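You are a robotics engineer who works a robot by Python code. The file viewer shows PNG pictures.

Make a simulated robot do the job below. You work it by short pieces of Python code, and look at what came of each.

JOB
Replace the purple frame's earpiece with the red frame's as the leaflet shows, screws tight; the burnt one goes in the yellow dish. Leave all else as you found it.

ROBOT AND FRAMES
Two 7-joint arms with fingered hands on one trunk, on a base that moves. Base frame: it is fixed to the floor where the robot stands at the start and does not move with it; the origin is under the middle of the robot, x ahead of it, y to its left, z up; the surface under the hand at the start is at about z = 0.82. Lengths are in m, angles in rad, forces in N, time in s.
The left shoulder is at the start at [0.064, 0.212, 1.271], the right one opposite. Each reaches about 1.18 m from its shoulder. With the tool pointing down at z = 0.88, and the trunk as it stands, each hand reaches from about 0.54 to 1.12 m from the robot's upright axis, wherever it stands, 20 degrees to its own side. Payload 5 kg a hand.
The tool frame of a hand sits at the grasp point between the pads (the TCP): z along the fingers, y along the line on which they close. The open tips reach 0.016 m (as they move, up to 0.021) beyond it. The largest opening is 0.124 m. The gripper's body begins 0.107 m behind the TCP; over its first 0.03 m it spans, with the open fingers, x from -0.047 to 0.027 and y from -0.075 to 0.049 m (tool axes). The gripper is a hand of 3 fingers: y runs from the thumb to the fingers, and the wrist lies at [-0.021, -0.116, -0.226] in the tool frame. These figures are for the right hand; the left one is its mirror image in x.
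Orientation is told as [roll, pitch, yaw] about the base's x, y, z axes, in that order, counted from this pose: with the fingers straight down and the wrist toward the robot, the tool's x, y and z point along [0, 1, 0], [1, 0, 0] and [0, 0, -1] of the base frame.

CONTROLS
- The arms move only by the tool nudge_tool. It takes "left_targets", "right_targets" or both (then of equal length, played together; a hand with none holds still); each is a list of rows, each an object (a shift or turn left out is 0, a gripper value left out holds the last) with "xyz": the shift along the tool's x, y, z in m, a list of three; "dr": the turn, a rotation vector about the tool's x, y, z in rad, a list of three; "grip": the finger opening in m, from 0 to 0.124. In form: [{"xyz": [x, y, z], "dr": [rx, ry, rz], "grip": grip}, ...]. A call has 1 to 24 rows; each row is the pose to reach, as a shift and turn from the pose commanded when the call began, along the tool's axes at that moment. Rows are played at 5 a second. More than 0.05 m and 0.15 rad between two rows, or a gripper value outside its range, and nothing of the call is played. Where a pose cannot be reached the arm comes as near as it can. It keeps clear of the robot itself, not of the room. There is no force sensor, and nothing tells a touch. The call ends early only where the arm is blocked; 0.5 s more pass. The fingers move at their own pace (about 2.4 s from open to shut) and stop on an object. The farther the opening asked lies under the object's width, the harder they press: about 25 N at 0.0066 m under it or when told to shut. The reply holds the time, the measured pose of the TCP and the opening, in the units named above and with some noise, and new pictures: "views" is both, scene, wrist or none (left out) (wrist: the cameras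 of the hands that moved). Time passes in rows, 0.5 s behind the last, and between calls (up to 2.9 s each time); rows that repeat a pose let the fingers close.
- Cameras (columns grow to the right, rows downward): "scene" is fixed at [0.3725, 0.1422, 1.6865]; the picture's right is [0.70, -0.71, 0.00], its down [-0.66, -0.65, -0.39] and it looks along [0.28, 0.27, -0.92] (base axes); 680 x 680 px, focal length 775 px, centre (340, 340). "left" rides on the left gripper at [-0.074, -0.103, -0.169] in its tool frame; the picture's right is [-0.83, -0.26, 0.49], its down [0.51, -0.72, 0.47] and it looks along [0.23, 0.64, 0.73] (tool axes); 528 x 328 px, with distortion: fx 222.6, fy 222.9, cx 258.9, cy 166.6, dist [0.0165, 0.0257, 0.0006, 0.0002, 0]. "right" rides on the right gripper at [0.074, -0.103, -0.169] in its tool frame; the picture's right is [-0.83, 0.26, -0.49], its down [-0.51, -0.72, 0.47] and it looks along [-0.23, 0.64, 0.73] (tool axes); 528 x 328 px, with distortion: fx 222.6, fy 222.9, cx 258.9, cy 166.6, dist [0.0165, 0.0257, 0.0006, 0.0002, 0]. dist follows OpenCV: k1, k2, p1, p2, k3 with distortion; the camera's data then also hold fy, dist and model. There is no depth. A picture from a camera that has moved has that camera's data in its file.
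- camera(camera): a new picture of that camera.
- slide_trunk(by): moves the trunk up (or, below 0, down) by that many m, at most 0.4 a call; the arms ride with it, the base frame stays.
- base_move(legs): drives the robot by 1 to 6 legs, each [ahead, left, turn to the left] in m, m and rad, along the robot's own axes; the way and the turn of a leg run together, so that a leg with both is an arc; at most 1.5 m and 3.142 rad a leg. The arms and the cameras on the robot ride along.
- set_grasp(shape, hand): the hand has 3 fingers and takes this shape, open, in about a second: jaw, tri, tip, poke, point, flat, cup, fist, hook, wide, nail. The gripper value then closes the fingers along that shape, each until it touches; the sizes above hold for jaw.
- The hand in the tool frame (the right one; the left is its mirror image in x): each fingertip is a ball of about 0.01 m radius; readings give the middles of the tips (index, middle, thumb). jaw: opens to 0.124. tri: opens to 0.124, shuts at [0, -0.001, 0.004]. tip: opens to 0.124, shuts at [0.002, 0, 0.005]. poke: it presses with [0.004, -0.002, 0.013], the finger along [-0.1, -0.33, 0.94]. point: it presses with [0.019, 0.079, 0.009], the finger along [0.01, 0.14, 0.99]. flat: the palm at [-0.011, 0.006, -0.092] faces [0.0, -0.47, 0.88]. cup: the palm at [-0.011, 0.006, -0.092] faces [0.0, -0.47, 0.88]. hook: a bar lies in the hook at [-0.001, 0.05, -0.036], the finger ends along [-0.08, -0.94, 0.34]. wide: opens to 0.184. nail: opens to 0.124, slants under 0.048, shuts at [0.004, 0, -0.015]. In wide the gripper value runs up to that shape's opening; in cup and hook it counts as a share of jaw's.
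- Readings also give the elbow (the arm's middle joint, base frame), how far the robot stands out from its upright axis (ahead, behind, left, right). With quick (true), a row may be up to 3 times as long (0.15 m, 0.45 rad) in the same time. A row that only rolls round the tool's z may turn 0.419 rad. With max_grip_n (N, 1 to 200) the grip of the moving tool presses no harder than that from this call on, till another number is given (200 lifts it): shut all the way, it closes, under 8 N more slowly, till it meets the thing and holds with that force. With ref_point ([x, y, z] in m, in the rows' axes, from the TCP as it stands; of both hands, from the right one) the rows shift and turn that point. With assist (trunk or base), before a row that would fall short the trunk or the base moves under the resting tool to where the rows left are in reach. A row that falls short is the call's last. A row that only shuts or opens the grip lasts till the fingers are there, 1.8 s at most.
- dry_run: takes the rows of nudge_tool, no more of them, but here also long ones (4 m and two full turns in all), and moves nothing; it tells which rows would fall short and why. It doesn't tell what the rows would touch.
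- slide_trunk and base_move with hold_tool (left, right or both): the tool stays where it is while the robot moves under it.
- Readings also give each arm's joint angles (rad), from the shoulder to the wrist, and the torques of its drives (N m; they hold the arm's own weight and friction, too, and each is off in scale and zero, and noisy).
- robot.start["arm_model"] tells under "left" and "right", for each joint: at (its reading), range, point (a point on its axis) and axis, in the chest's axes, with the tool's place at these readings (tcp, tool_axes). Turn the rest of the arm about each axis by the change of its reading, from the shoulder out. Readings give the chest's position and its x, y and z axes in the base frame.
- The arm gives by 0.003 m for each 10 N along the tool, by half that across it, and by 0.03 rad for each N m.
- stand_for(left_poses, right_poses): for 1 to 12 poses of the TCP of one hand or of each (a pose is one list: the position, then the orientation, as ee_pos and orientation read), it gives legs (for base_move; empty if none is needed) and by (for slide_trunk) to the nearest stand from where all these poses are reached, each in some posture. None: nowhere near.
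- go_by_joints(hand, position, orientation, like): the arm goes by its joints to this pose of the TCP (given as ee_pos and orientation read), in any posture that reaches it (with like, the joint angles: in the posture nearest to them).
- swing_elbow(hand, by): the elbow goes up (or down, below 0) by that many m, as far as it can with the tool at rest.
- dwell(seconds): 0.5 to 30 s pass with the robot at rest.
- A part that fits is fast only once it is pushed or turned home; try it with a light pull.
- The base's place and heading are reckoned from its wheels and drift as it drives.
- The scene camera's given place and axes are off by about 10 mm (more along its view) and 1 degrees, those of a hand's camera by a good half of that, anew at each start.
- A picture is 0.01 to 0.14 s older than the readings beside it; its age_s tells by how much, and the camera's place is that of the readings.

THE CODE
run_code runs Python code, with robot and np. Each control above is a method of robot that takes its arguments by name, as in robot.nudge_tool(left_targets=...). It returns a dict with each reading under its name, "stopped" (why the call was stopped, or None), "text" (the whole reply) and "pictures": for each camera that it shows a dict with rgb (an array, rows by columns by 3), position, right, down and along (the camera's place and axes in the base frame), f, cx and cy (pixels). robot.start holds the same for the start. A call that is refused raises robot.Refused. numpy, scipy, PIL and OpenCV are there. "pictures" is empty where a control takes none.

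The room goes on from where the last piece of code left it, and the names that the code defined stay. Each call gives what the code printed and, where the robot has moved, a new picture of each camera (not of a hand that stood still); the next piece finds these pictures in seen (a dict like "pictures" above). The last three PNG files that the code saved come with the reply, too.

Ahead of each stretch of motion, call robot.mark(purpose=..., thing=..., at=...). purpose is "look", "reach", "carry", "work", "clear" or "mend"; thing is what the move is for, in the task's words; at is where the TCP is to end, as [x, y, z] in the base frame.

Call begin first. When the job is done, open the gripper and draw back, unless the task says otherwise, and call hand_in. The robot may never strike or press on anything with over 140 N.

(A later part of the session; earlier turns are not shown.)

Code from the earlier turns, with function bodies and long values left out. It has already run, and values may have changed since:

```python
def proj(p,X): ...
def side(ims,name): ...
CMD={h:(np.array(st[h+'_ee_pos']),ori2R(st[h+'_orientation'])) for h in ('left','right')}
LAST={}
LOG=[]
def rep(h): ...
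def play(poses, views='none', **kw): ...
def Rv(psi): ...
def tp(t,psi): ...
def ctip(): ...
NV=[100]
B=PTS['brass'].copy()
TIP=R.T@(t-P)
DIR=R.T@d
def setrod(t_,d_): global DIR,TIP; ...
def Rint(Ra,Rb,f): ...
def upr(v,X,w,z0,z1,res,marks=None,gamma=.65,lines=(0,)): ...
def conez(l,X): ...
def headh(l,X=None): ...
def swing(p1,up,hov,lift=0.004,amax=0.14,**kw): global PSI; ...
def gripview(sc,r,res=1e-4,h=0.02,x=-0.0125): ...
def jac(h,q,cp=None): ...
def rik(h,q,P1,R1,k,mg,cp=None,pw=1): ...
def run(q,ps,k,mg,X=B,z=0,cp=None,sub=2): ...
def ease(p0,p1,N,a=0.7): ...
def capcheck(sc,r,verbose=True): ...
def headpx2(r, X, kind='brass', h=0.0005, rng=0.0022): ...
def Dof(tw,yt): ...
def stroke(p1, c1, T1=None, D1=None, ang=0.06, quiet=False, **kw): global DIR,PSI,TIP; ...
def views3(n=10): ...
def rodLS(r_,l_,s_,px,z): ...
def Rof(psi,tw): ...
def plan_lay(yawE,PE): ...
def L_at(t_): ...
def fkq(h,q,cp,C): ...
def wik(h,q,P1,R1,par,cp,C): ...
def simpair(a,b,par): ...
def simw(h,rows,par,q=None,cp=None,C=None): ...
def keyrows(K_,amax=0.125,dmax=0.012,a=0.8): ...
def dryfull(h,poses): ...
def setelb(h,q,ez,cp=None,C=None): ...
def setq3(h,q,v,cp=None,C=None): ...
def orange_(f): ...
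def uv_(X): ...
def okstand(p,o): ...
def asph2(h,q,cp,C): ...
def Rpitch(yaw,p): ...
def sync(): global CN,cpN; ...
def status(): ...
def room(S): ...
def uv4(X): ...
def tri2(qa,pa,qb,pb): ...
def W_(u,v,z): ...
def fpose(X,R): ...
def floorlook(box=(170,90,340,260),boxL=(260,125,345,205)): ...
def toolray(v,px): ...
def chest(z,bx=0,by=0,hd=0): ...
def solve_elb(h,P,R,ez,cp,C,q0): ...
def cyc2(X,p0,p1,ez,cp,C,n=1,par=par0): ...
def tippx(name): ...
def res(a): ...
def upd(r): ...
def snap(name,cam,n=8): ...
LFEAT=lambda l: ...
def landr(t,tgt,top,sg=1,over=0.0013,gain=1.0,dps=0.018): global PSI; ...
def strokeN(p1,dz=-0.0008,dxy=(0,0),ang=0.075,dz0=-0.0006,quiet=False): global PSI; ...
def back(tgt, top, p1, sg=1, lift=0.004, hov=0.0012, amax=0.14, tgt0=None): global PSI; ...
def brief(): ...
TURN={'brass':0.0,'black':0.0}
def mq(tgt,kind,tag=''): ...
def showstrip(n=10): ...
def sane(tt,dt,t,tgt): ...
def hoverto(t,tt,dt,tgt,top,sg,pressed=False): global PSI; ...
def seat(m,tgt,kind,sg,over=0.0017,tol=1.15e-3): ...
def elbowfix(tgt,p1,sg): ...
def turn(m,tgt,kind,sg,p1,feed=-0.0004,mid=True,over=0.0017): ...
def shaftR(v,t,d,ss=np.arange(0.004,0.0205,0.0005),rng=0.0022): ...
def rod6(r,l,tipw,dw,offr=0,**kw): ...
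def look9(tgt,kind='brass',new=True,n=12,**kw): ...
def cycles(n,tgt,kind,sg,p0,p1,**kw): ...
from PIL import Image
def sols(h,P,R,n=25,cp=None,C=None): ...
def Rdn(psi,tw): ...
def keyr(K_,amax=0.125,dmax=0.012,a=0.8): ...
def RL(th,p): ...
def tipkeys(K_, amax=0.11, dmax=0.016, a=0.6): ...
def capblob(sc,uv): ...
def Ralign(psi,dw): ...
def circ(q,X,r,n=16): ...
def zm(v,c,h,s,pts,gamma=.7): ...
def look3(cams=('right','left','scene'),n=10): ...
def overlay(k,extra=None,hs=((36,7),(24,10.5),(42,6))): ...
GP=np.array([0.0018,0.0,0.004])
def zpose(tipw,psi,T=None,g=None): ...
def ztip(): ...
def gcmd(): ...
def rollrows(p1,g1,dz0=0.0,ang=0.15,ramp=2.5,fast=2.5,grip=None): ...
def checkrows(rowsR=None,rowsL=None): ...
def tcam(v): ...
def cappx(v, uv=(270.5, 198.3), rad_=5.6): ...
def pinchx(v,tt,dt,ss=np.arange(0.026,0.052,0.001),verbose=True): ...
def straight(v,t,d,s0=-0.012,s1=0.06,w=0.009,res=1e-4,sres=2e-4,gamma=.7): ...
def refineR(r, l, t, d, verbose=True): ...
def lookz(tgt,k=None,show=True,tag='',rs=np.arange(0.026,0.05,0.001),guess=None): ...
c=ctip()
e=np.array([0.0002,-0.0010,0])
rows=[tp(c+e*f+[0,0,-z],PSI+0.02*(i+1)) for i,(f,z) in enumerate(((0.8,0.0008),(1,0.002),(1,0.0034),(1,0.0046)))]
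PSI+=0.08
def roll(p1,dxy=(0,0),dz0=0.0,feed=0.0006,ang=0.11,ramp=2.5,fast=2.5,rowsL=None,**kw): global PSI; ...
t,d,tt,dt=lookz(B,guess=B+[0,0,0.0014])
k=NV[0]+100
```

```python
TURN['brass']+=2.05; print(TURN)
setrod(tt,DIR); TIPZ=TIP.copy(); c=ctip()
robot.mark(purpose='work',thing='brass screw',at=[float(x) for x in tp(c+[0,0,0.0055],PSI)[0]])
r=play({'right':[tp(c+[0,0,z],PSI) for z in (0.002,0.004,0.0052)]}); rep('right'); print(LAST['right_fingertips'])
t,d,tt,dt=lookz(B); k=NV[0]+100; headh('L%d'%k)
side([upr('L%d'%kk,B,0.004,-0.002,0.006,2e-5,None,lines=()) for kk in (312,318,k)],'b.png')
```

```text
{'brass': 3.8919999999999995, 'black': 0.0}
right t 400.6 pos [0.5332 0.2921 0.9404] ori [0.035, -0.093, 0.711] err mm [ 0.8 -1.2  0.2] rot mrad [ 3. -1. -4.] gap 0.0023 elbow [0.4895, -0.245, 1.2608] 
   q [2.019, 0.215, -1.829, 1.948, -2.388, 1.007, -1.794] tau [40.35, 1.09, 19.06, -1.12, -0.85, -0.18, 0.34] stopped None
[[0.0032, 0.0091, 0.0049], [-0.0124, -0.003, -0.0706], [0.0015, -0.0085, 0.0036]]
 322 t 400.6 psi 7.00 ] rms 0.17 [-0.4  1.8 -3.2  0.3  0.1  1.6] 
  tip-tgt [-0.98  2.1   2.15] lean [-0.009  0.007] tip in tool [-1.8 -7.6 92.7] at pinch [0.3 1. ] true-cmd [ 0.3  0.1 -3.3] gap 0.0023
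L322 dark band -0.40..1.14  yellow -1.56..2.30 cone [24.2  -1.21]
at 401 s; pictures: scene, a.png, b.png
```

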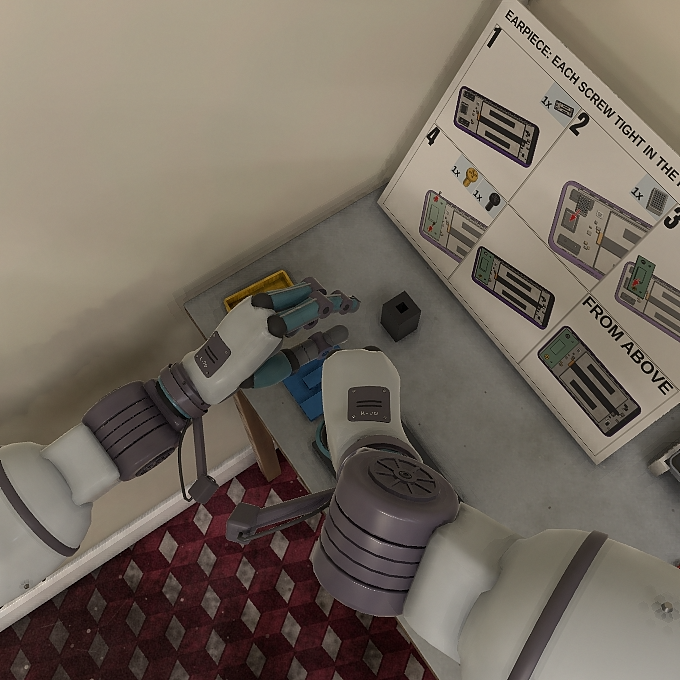

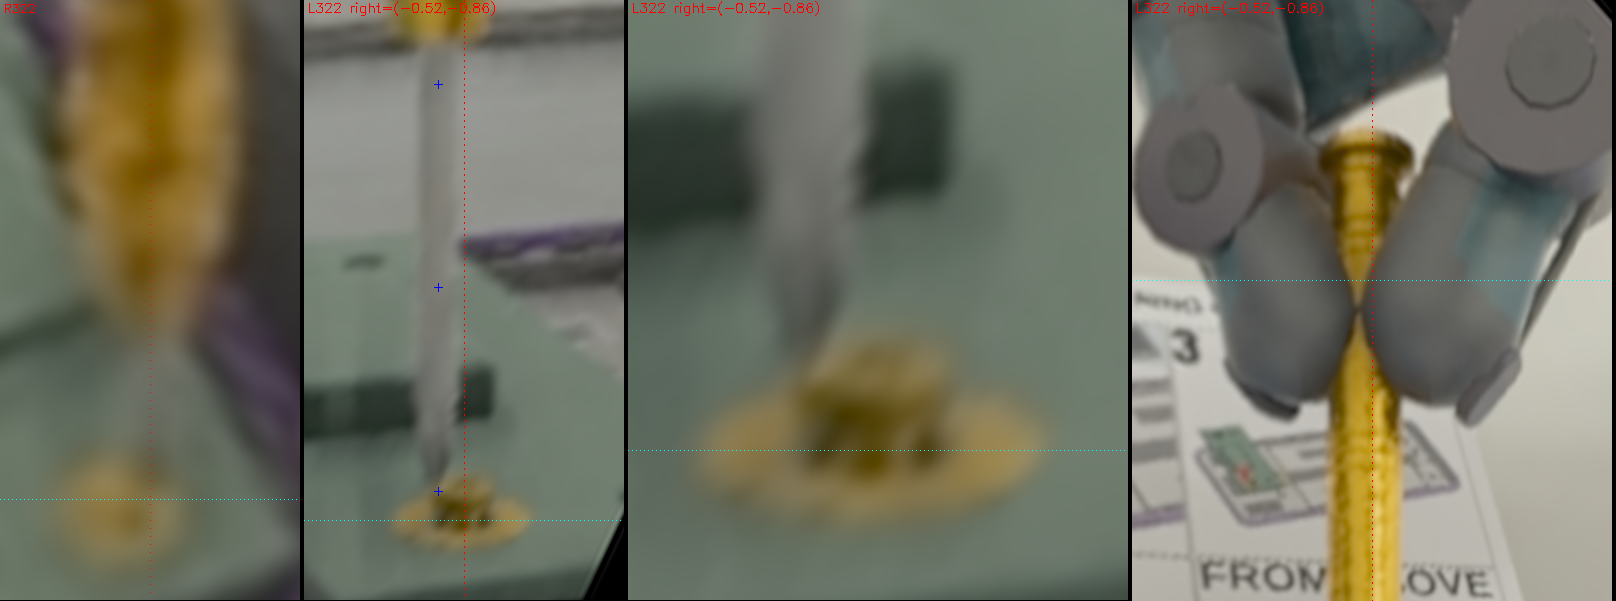

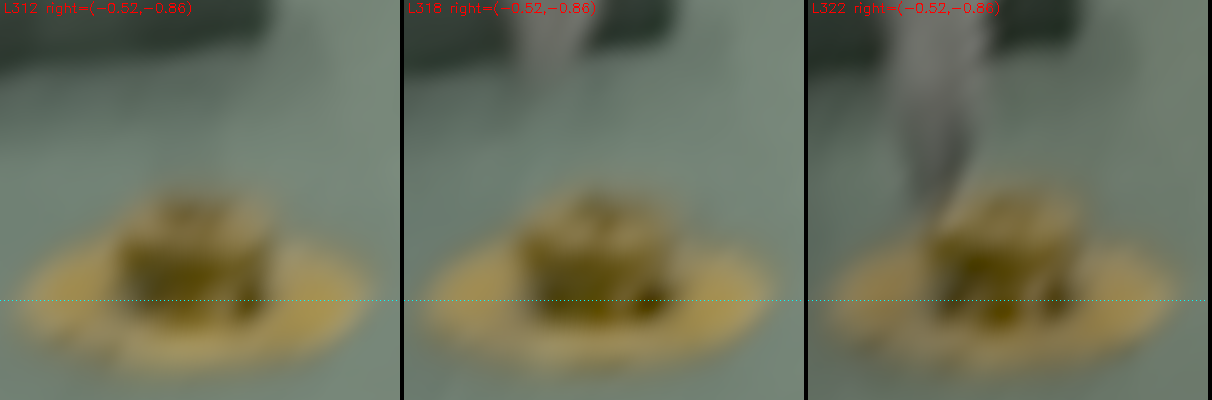

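```python
setrod(np.array([-0.0018,-0.0078,0.0935]),DIR); TIPZ=TIP.copy()
def backrows(tgt,p1,bias,sg=1,lift=0.006,hov=0.0055,amax=0.33,pre=0.0):
    c0=ctip(); p0=PSI; pe=p1-sg*0.1; g=tgt+[0,0,hov]-bias; up=np.r_[g[:2],max(c0[2]+pre+lift,g[2]+0.004)]
    N=int(np.ceil(abs(pe-p0)/amax))+3; i=np.arange(1,N+1); w=np.minimum(1,np.minimum(i/4,(N+1-i)/4)); f=np.cumsum(w)/w.sum()
    s0=c0+[0,0,pre+0.003]; pts=([(c0+[0,0,pre*0.7],p0)] if pre else [])+[(s0,p0)]+[(s0+(up-s0)*min(1,k/3),p0+(pe-p0)*x) for k,x in zip(i,f)]+[(up+(g-up)*0.45,pe+sg*0.03),(up+(g-up)*0.85,pe+sg*0.07),(g,p1)]
    return [tp(*x) for x in pts]
rows=backrows(B,1.85,np.array([0.0003,-0.002,-0.0005])); print(len(rows))
print(dryfull('right',rows)['text'][:300]); assert checkrows(rows)>0.015 and len(rows)<=24
robot.mark(purpose='work',thing='brass screw',at=[float(x) for x in rows[-1][0]])
r=play({'right':rows},quick=True); PSI=1.85; rep('right'); print(LAST['right_fingertips'])
t,d,tt,dt=lookz(B); k=NV[0]+100; headh('L%d'%k)
side([zm('R%d'%kk,(256,208),34,7.5,proj(tcam('R%d'%kk),np.array([[0.002,0,0.004]]))) for kk in (317,322,k)],'b.png')
```

```text
23
right hand would fall short: row 13, 14, 15, 16 (row 13: joint 3, 5 at its end (1 is at the shoulder); short by 0.001 m and 0.977 rad; another posture of the arm reaches the last pose; with assist the robot looks for a place from which the rows are in reach)
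right fingertips at the last pose, as now
hands 0.026 room R [0.05  0.318 0.118] L [0.05  0.586 0.03 ] err 0.032 0.000 end R [ 2.14  0.17 -1.97  1.6  -0.84  0.61  2.29  1.31] L [0.17 0.59 0.06 1.93 0.36 0.19 0.45 0.87]
right t 405.7 pos [0.5354 0.295  0.9432] ori [0.037, -0.095, 1.848] err mm [0.5 0.1 1.7] rot mrad [ 4.  4. -0.] gap 0.0007 elbow [0.4869, -0.2495, 1.2308] 
   q [1.948, 0.222, -1.733, 1.593, -1.148, 0.784, 2.454] tau [43.29, 0.52, 20.26, 0.0, 0.81, -0.67, 0.39] stopped None
[[0.0036, 0.0083, 0.0039], [-0.0124, -0.003, -0.0706], [-0.0005, -0.01, 0.0044]]
 323 t 405.7 psi 1.85 ] rms 0.15 [ 0.4 -0.2 -2.6  0.2 -0.6  0.3] 
  tip-tgt [-2.25  6.51  4.6 ] lean [-0.029  0.059] tip in tool [-0.8 -2.1 94.2] at pinch [1.4 0.7] true-cmd [ 0.9 -1.1 -1.3] gap 0.0007
L323 dark band -0.42..1.14  yellow -1.52..2.28 cone [26.25 -3.08]
at 406 s; pictures: scene, right, a.png, b.png
```

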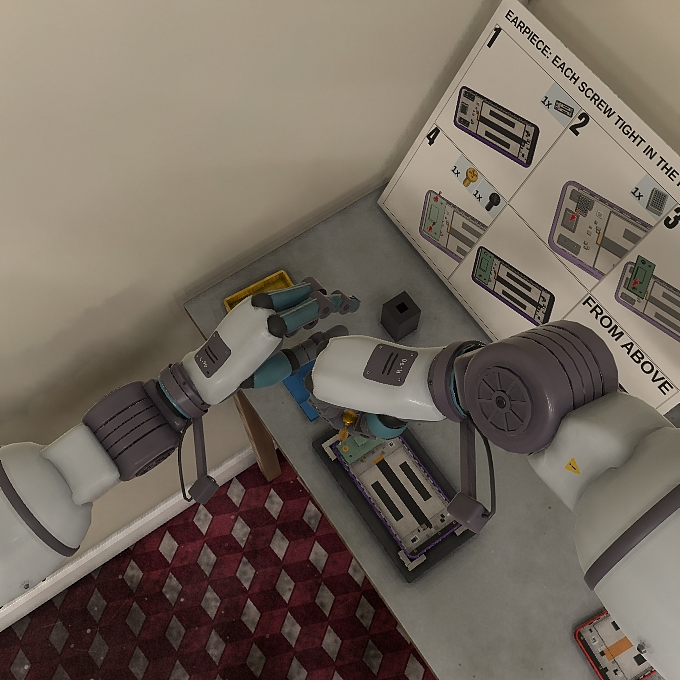

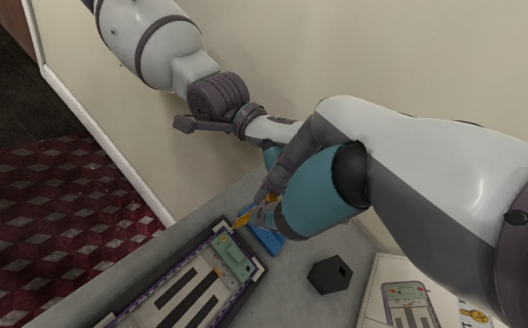

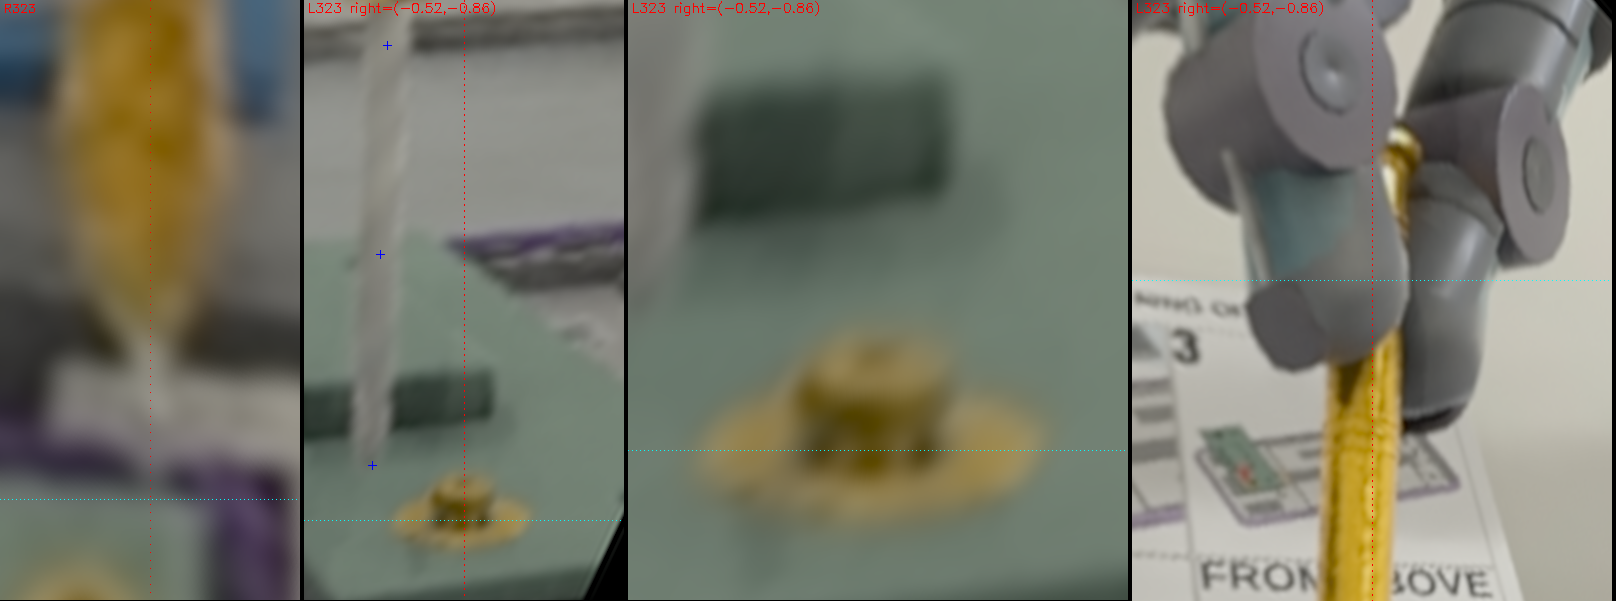

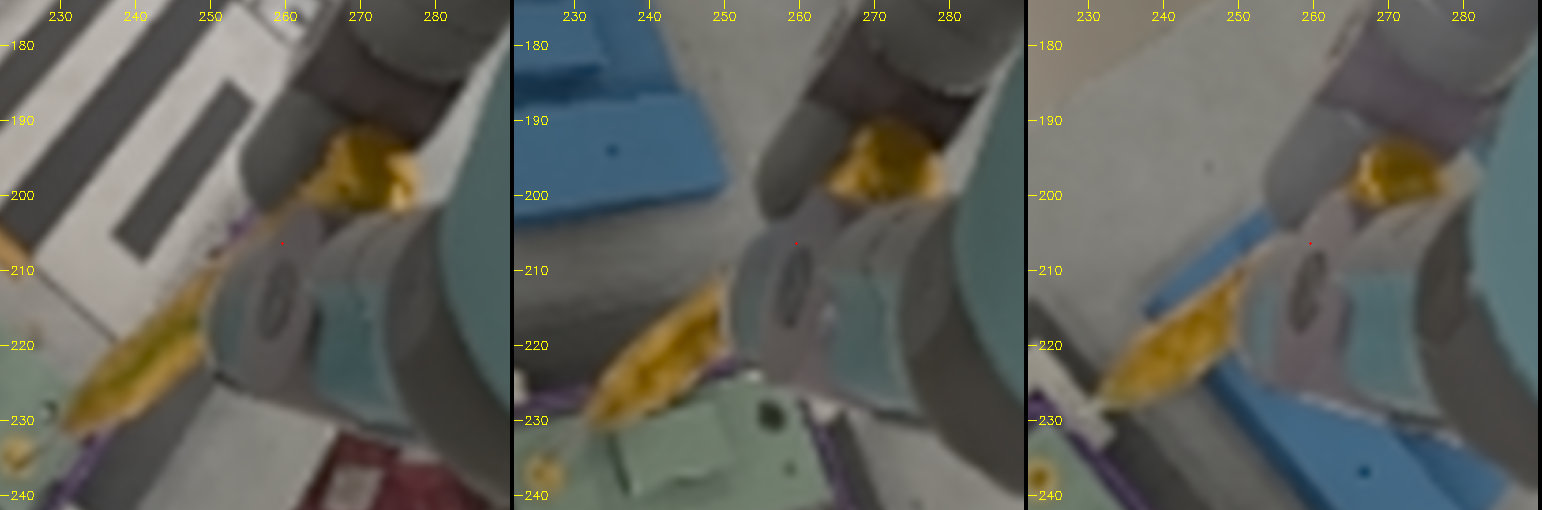

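```python
def hoverz(t,tt,tgt,h=0.0038,sg=1,dps=0.02,n=None,keepdir=0.0,**kw):
    # new rod model, driver plumb, tip h over the target
    global PSI,TIPZ
    P0,R0_=CMD['right']; c=P0+R0_@tt; dn=tt-GP; dn/=np.linalg.norm(dn); setrod(tt,DIR*keepdir+dn*(1-keepdir)); TIPZ=TIP.copy()
    g=tgt+[0,0,h]-(t-c); dist_=np.linalg.norm((g-c)[:2]); fs=(0.55,1.0) if dist_<0.0025 else (0.3,0.7,1.0); R1=Rv(PSI+sg*dps*len(fs)); rows=[]
    for f in fs:
        R=Rint(R0_,R1,f); rows.append((c+(g-c)*f+[0,0,0.0008*np.sin(np.pi*f)]-R@tt,R,None))
    r=play({'right':rows},**kw); PSI+=sg*dps*len(fs); return r
robot.mark(purpose='work',thing='brass screw',at=[float(x) for x in tp(B+[0,0,0.004],PSI)[0]])
r=hoverz(t,tt,B,0.0042,max_grip_n=7); rep('right'); print(LAST['right_fingertips'])
t,d,tt,dt=lookz(B); k=NV[0]+100
side([zm('R%d'%kk,(256,208),34,7.5,proj(tcam('R%d'%kk),np.array([[0.002,0,0.004]]))) for kk in (314,323,k)],'b.png')
```

```text
right t 406.9 pos [0.5361 0.2924 0.9413] ori [0.033, -0.025, 1.909] err mm [ 1.2 -2.  -0.1] rot mrad [ 0.  4. -1.] gap 0.0019 elbow [0.488, -0.2337, 1.2437] 
   q [1.972, 0.185, -1.747, 1.566, -1.148, 0.85, 2.428] tau [44.54, -0.68, 20.22, 0.17, 0.89, -0.52, 0.41] stopped None
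[[0.0038, 0.008, 0.0043], [-0.0124, -0.003, -0.0706], [0.0008, -0.0095, 0.0031]]
 324 t 406.9 psi 1.91 ] rms 0.18 [-0.9 -0.1 -1.3  0.3 -0.2  1.2] 
  tip-tgt [-0.84 -0.15  3.15] lean [-0.007 -0.002] tip in tool [-1.2 -0.9 95.5] at pinch [1.  1.3] true-cmd [ 0.1 -2.2 -1.1] gap 0.0019
at 407 s; pictures: scene, right, a.png, b.png
```

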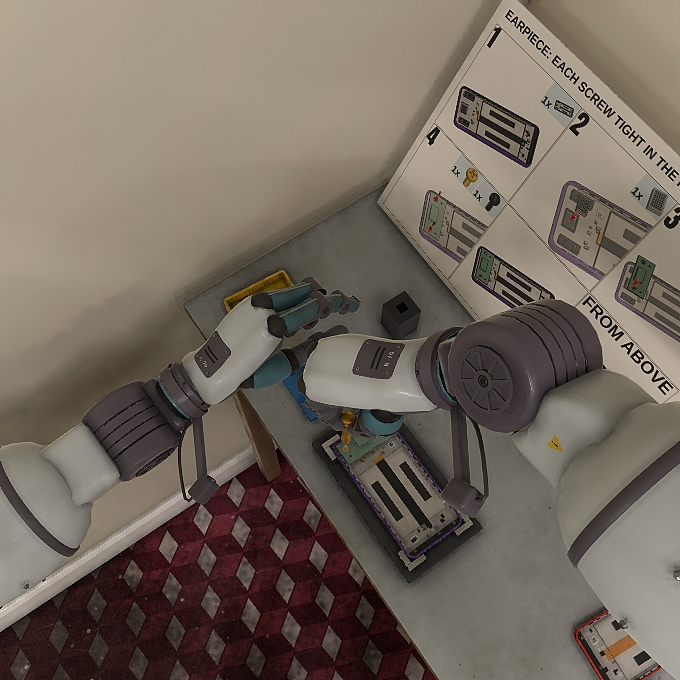

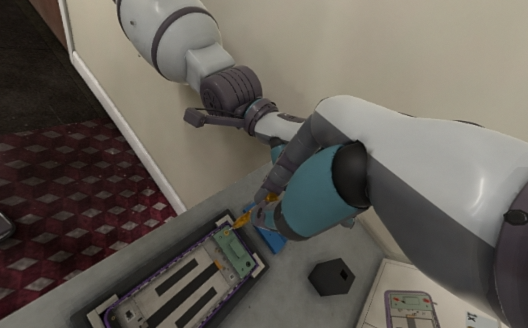

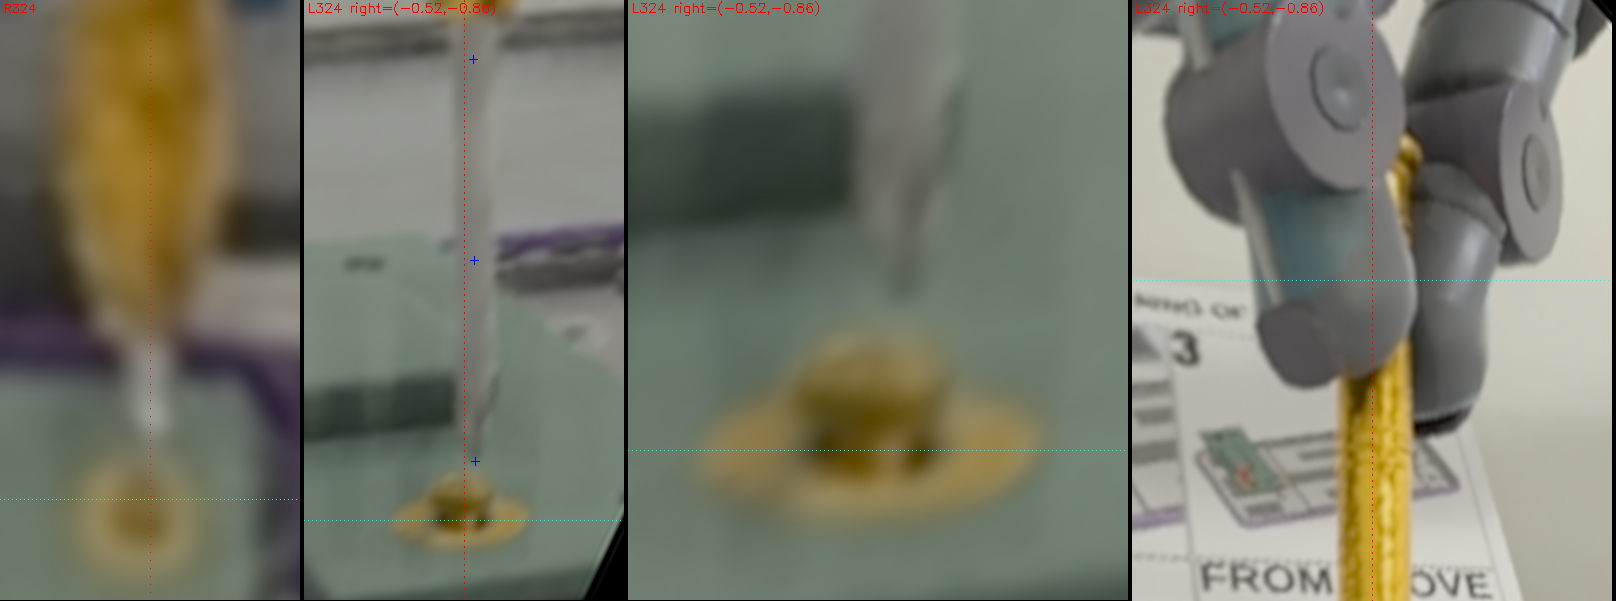

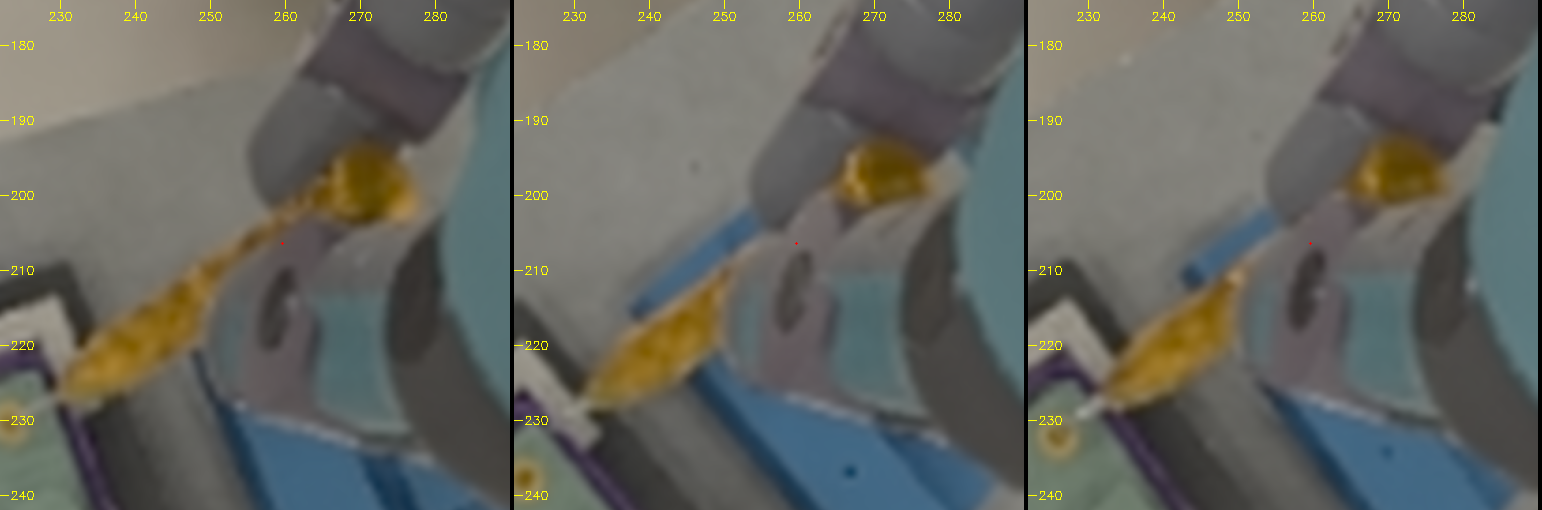

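```python
def landz(t,tt,tgt,top,sg=1,over=0.0018,gain=0.85,dps=0.018):
    global PSI,TIPZ
    setrod(tt,DIR); TIPZ=TIP.copy(); c=ctip(); e=(tgt-t)*gain; e[2]=0; h=t[2]-tgt[2]-top
    zs=[max(0,h-0.0011),h+0.0002,h+over]; rows=[tp(c+e+[0,0,-z],PSI+sg*dps*(i+1)) for i,z in enumerate(zs)]
    r=play({'right':rows}); PSI+=sg*dps*len(zs); return r
robot.mark(purpose='work',thing='brass screw',at=[float(x) for x in tp(B,PSI)[0]])
r=landz(t,tt,B,0.0017); rep('right')
t,d,tt,dt=lookz(B,guess=B+[0,0,0.0016])
```

```text
right t 407.8 pos [0.536  0.2928 0.9397] ori [0.029, -0.026, 1.968] err mm [ 0.3 -1.8  1.6] rot mrad [3. 1. 4.] gap 0.0019 elbow [0.4869, -0.2283, 1.2371] 
   q [1.957, 0.176, -1.73, 1.541, -1.126, 0.892, 2.351] tau [43.75, -0.73, 19.23, -0.49, 1.12, -0.51, 0.33] stopped None
 325 t 407.8 psi 1.96 ] rms 0.10 [-0.3 -0.3 -2.8  0.1  0.2  0.2] 
  tip-tgt [0.17 0.64 1.8 ] lean [-0.001  0.001] tip in tool [-1.7 -0.6 93.9] at pinch [0.8 1.6] true-cmd [-0.2 -2.2 -0.7] gap 0.0019
at 408 s; pictures: scene, right, a.png
```

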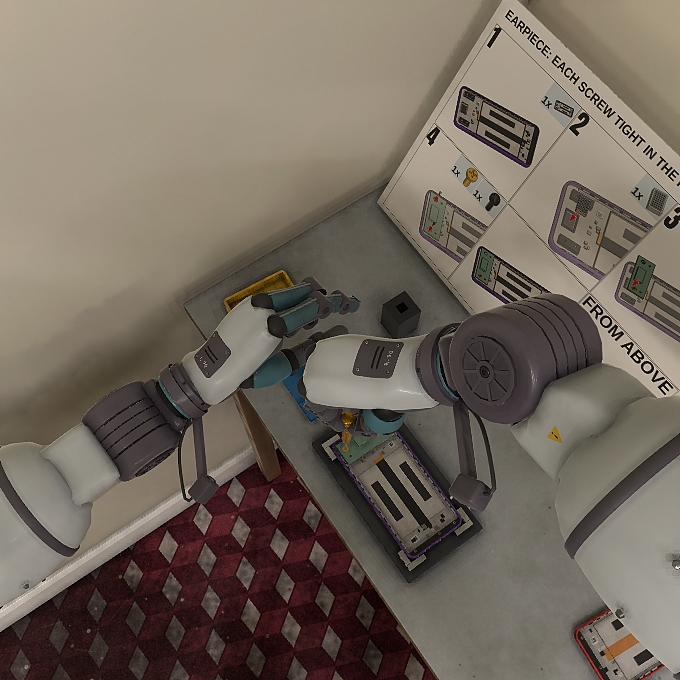

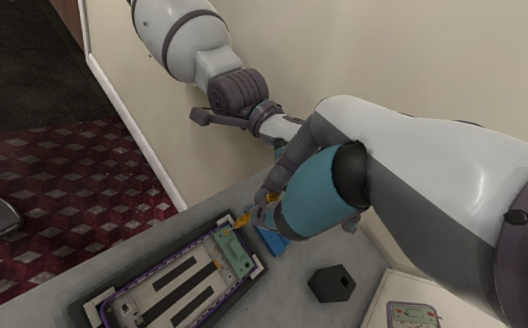

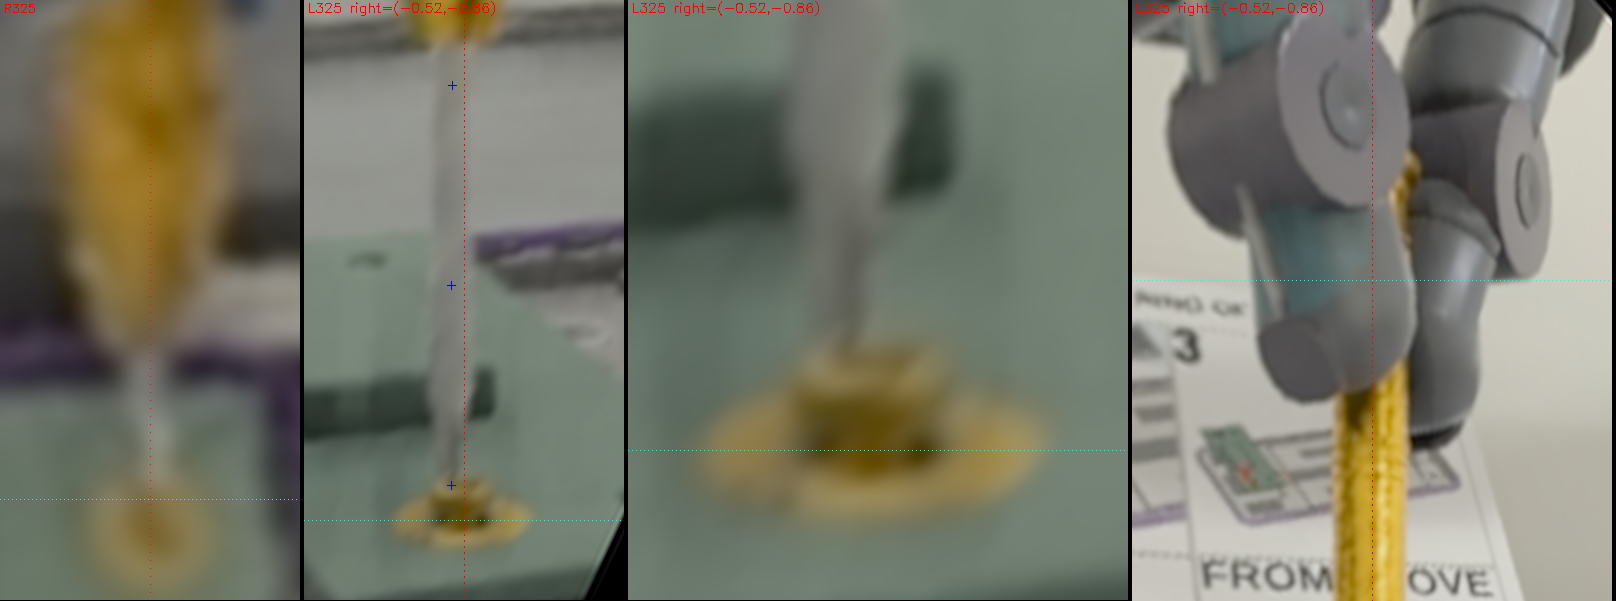

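```python
setrod(np.array([-0.0014,-0.0008,0.095]),DIR); TIPZ=TIP.copy()
r=roll(4.5,dxy=(-0.0006,-0.0006),dz0=-0.0018,feed=0.0003,ang=0.115); rep('right'); print(LAST['right_fingertips'])
t,d,tt,dt=lookz(B,guess=B+[0,0,0.0016]); k=NV[0]+100; headh('L%d'%k)
```

```text
right t 412.9 pos [0.5325 0.2939 0.9349] ori [0.022, -0.026, -1.784] err mm [ 0.2 -2.6  0. ] rot mrad [-1.  7. -1.] gap 0.002 elbow [0.46, -0.0069, 1.2544] 
   q [2.0, -0.293, -1.815, 1.196, -1.415, 2.011, 0.143] tau [39.25, 0.74, 14.25, -2.44, 0.24, 1.18, 0.22] stopped None
[[0.0045, 0.0079, 0.0037], [-0.0124, -0.003, -0.0706], [-0.0005, -0.0097, 0.0028]]
 326 t 412.9 psi 4.50 ] rms 0.14 [ 2.   0.9 -2.1  0.6  0.1  2.6] 
  tip-tgt [-0.11  1.92  1.76] lean [-0.014  0.005] tip in tool [-2.4 -2.  89.3] at pinch [0.6 0.3] true-cmd [ 2.  -1.3 -2. ] gap 0.002
L326 dark band -0.42..1.06  yellow -1.52..2.32 cone [23.98 -1.64]
at 416 s; pictures: scene, right, a.png
```

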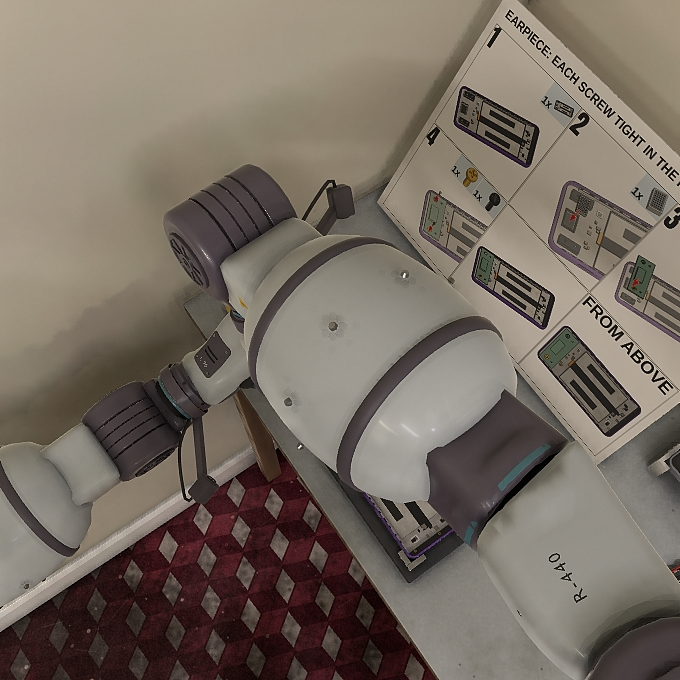

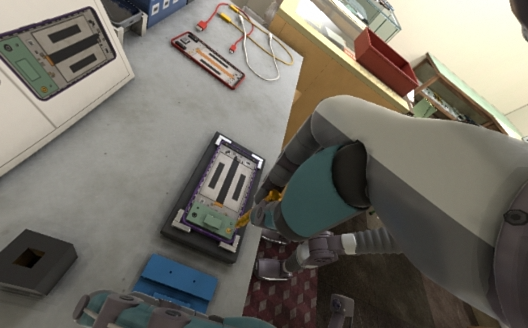

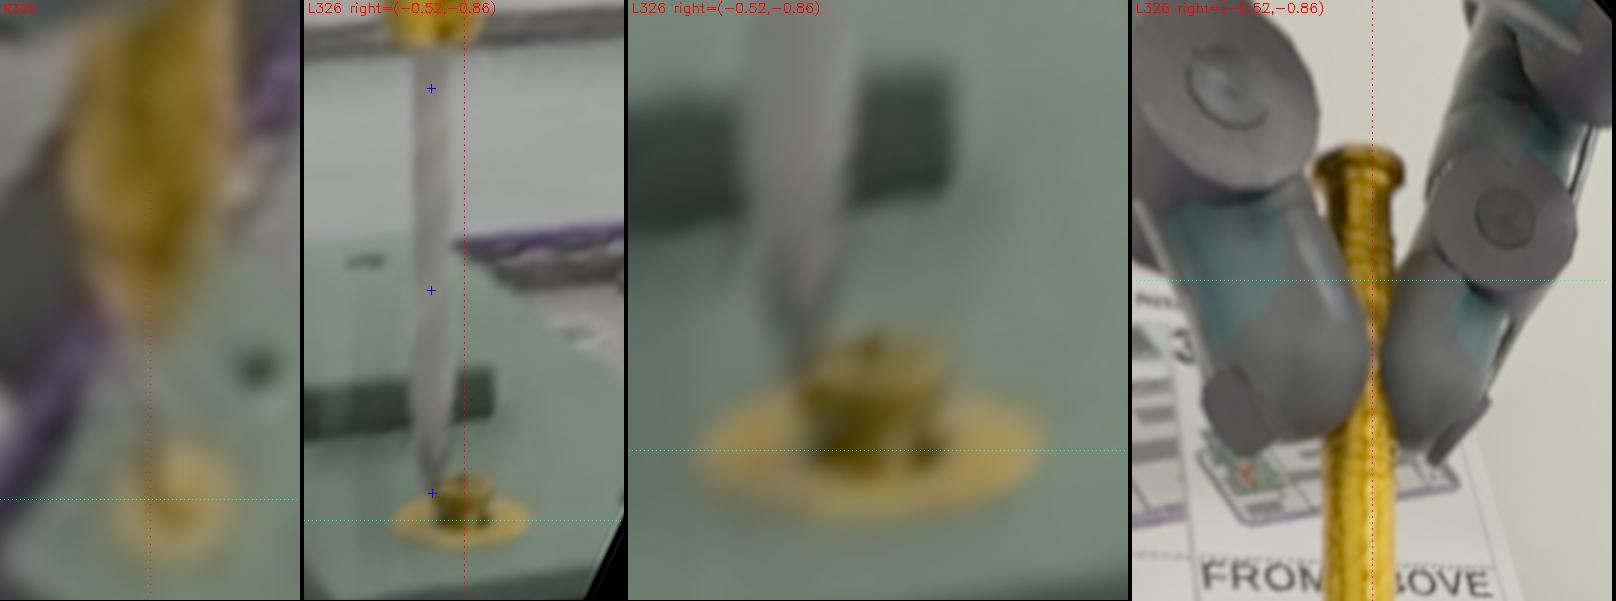

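```python
t,d,tt,dt=lookz(B,guess=B+[0,0.0015,0.0016]); k=NV[0]+100
ks=(312,318,322,323,324,325,326,k)
for kk in ks: headh('L%d'%kk)
ims=[upr('L%d'%kk,B,0.0035,-0.0015,0.0035,2e-5,None,lines=()) for kk in ks]
for im in ims: im[int((0.0035-0.002)/2e-5),::4]=(255,0,0)
Image.fromarray(np.vstack([np.hstack(ims[:4]),np.hstack(ims[4:])])).save('b.png')
```

```text
327 t 412.9 psi 4.50 ] rms 0.14 [ 2.1  0.9 -2.3  0.7  0.2  2.2] 
  tip-tgt [0.44 1.65 1.68] lean [-0.006  0.001] tip in tool [-1.9 -1.8 89.1] at pinch [0.3 0.3] true-cmd [ 2.  -1.3 -2.3] gap 0.002
L312 dark band -0.42..1.08  yellow -1.52..2.12 cone [30.54  2.16]
L318 dark band -0.44..0.84  yellow -1.50..2.10 cone [26.83 -0.46]
L322 dark band -0.40..1.14  yellow -1.56..2.30 cone [24.2  -1.21]
L323 dark band -0.42..1.14  yellow -1.52..2.28 cone [26.25 -3.08]
L324 dark band -0.46..1.08  yellow -1.52..2.28 cone [25.47  0.4 ]
L325 dark band -0.40..1.04  yellow -1.50..2.24 cone [24.13 -0.55]
L326 dark band -0.42..1.06  yellow -1.52..2.32 cone [23.98 -1.64]
L327 dark band -0.42..1.06  yellow -1.50..2.30 cone [23.99 -1.66]
at 416 s; pictures: a.png, b.png
```

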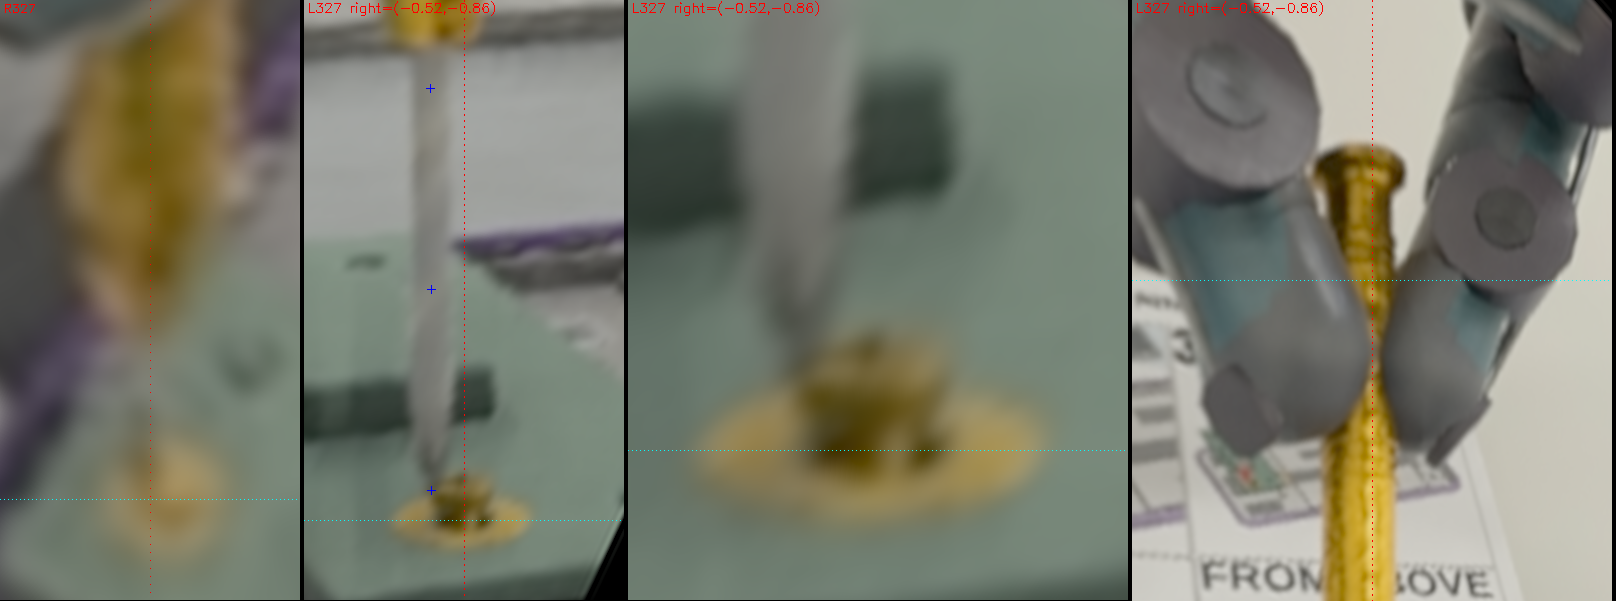

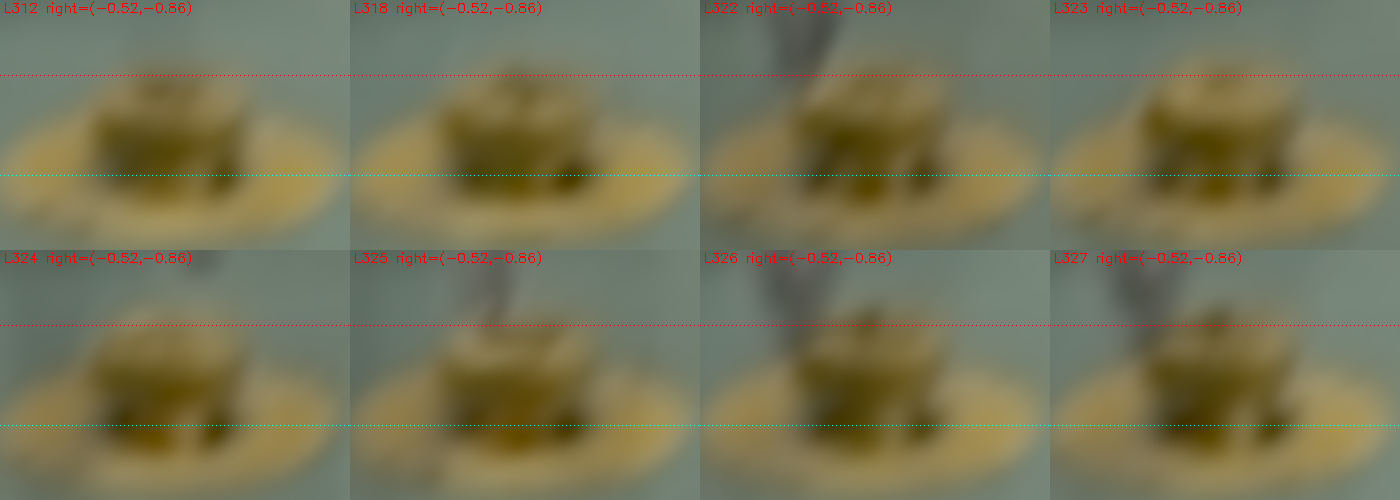

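```python
ims=[zm('R%d'%kk,(266,202),20,8.5,proj(tcam('R%d'%kk),np.array([[0.001,0.001,-z] for z in (0.012,0.016,0.020,0.024)]))) for kk in (313,315,319,321,325,327)]
Image.fromarray(np.vstack([np.hstack(ims[:3]),np.hstack(ims[3:])])).save('a.png')
for d_ in LOG[-12:]: print(d_['t'],d_['right_ee_pos'],d_['right_joint torques'],d_['chest position'])
```

```text
389.9 [0.5337, 0.2914, 0.9409] [42.2, 1.41, 15.89, -2.13, -0.01, 1.51, 0.35] [-0.0051, 0.0302, 1.2741]
391.1 [0.5323, 0.287, 0.9433] [41.22, 0.83, 17.43, -1.06, -0.08, 1.58, 0.46] [-0.005, 0.0305, 1.2755]
392.3 [0.5334, 0.2855, 0.9406] [39.53, 1.21, 15.82, -0.95, 0.23, 1.0, 0.3] [-0.0053, 0.0303, 1.2755]
393.6 [0.5313, 0.2941, 0.9454] [39.25, 2.39, 17.26, -1.59, -0.36, 1.43, 0.39] [-0.0044, 0.0297, 1.272]
394.5 [0.531, 0.29, 0.9417] [38.31, 3.26, 15.03, -3.19, -0.1, 1.27, 0.4] [-0.0048, 0.0297, 1.272]
396.7 [0.5315, 0.291, 0.9383] [37.41, -1.53, 16.76, 0.06, -0.61, 0.78, 0.28] [-0.0065, 0.0304, 1.2736]
399.9 [0.5327, 0.2922, 0.9373] [36.86, 2.5, 15.65, -0.01, -0.15, 0.22, 0.16] [-0.0068, 0.0302, 1.2733]
400.6 [0.5332, 0.2921, 0.9404] [40.35, 1.09, 19.06, -1.12, -0.85, -0.18, 0.34] [-0.0064, 0.0305, 1.2733]
405.7 [0.5354, 0.295, 0.9432] [43.29, 0.52, 20.26, 0.0, 0.81, -0.67, 0.39] [-0.0064, 0.0296, 1.2741]
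406.9 [0.5361, 0.2924, 0.9413] [44.54, -0.68, 20.22, 0.17, 0.89, -0.52, 0.41] [-0.0064, 0.0297, 1.2741]
407.8 [0.536, 0.2928, 0.9397] [43.75, -0.73, 19.23, -0.49, 1.12, -0.51, 0.33] [-0.0066, 0.0295, 1.2742]
412.9 [0.5325, 0.2939, 0.9349] [39.25, 0.74, 14.25, -2.44, 0.24, 1.18, 0.22] [-0.0055, 0.0299, 1.2736]
at 416 s; pictures: a.png
```

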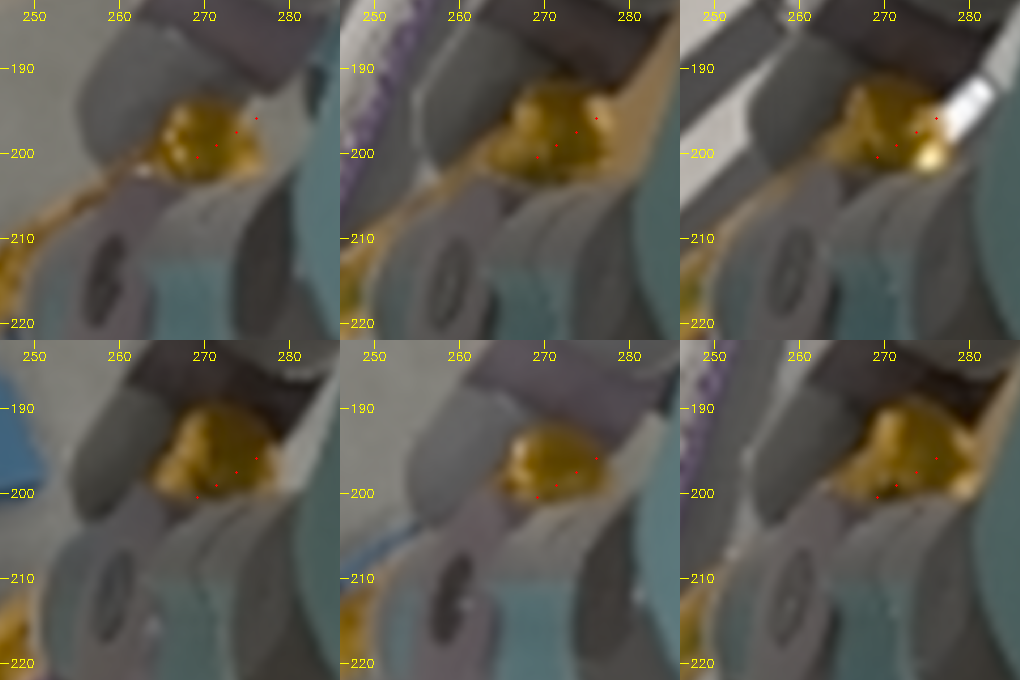

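```python
tt=np.array([-0.0021,-0.0019,0.0893]); setrod(tt,DIR); TIPZ=TIP.copy(); c=ctip(); print('cmd tip',np.round((c-B)*1e3,1))
tn=B+np.array([0.0002,0.0017,0.0017]); g=np.r_[(B-(tn-c))[:2],B[2]+0.0042+0.003]
robot.mark(purpose='work',thing='brass screw',at=[float(x) for x in tp(g,PSI)[0]])
rows=[tp(np.r_[(c+(g-c)*f)[:2],c[2]+(g[2]-c[2])*z],PSI+0.02*(i+1)) for i,(f,z) in enumerate(((0,0.6),(0.1,1.15),(0.7,1.15),(1,1)))]
r=play({'right':rows},max_grip_n=10); PSI+=0.08; rep('right'); print(LAST['right_fingertips'])
t,d,tt,dt=lookz(B); k=NV[0]+100; headh('L%d'%k)
```

```text
cmd tip [-1.   3.1  3.8]
right t 417.1 pos [0.5333 0.2927 0.9397] ori [0.027, -0.02, -1.701] err mm [ 1.3 -2.   1.5] rot mrad [3. 1. 2.] gap 0.0011 elbow [0.4623, -0.0136, 1.2631] 
   q [2.018, -0.284, -1.822, 1.237, -1.447, 2.0, 0.087] tau [40.26, 1.66, 15.69, -2.05, 0.03, 1.53, 0.26] stopped None
[[0.0032, 0.0081, 0.005], [-0.0124, -0.003, -0.0706], [0.0004, -0.0091, 0.0025]]
 328 t 417.1 psi 4.58 ] rms 0.16 [ 1.4  2.  -3.3  0.4  0.1 -4. ] 
  tip-tgt [-0.26  6.31  5.87] lean [-0.039  0.077] tip in tool [-4.2 -6.6 88.5] at pinch [2.2 1.1] true-cmd [ 2.6 -0.3 -2. ] gap 0.0011
L328 dark band -0.44..1.12  yellow -1.50..2.36 cone [27.92 -3.58]
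at 417 s; pictures: scene, right, a.png
```

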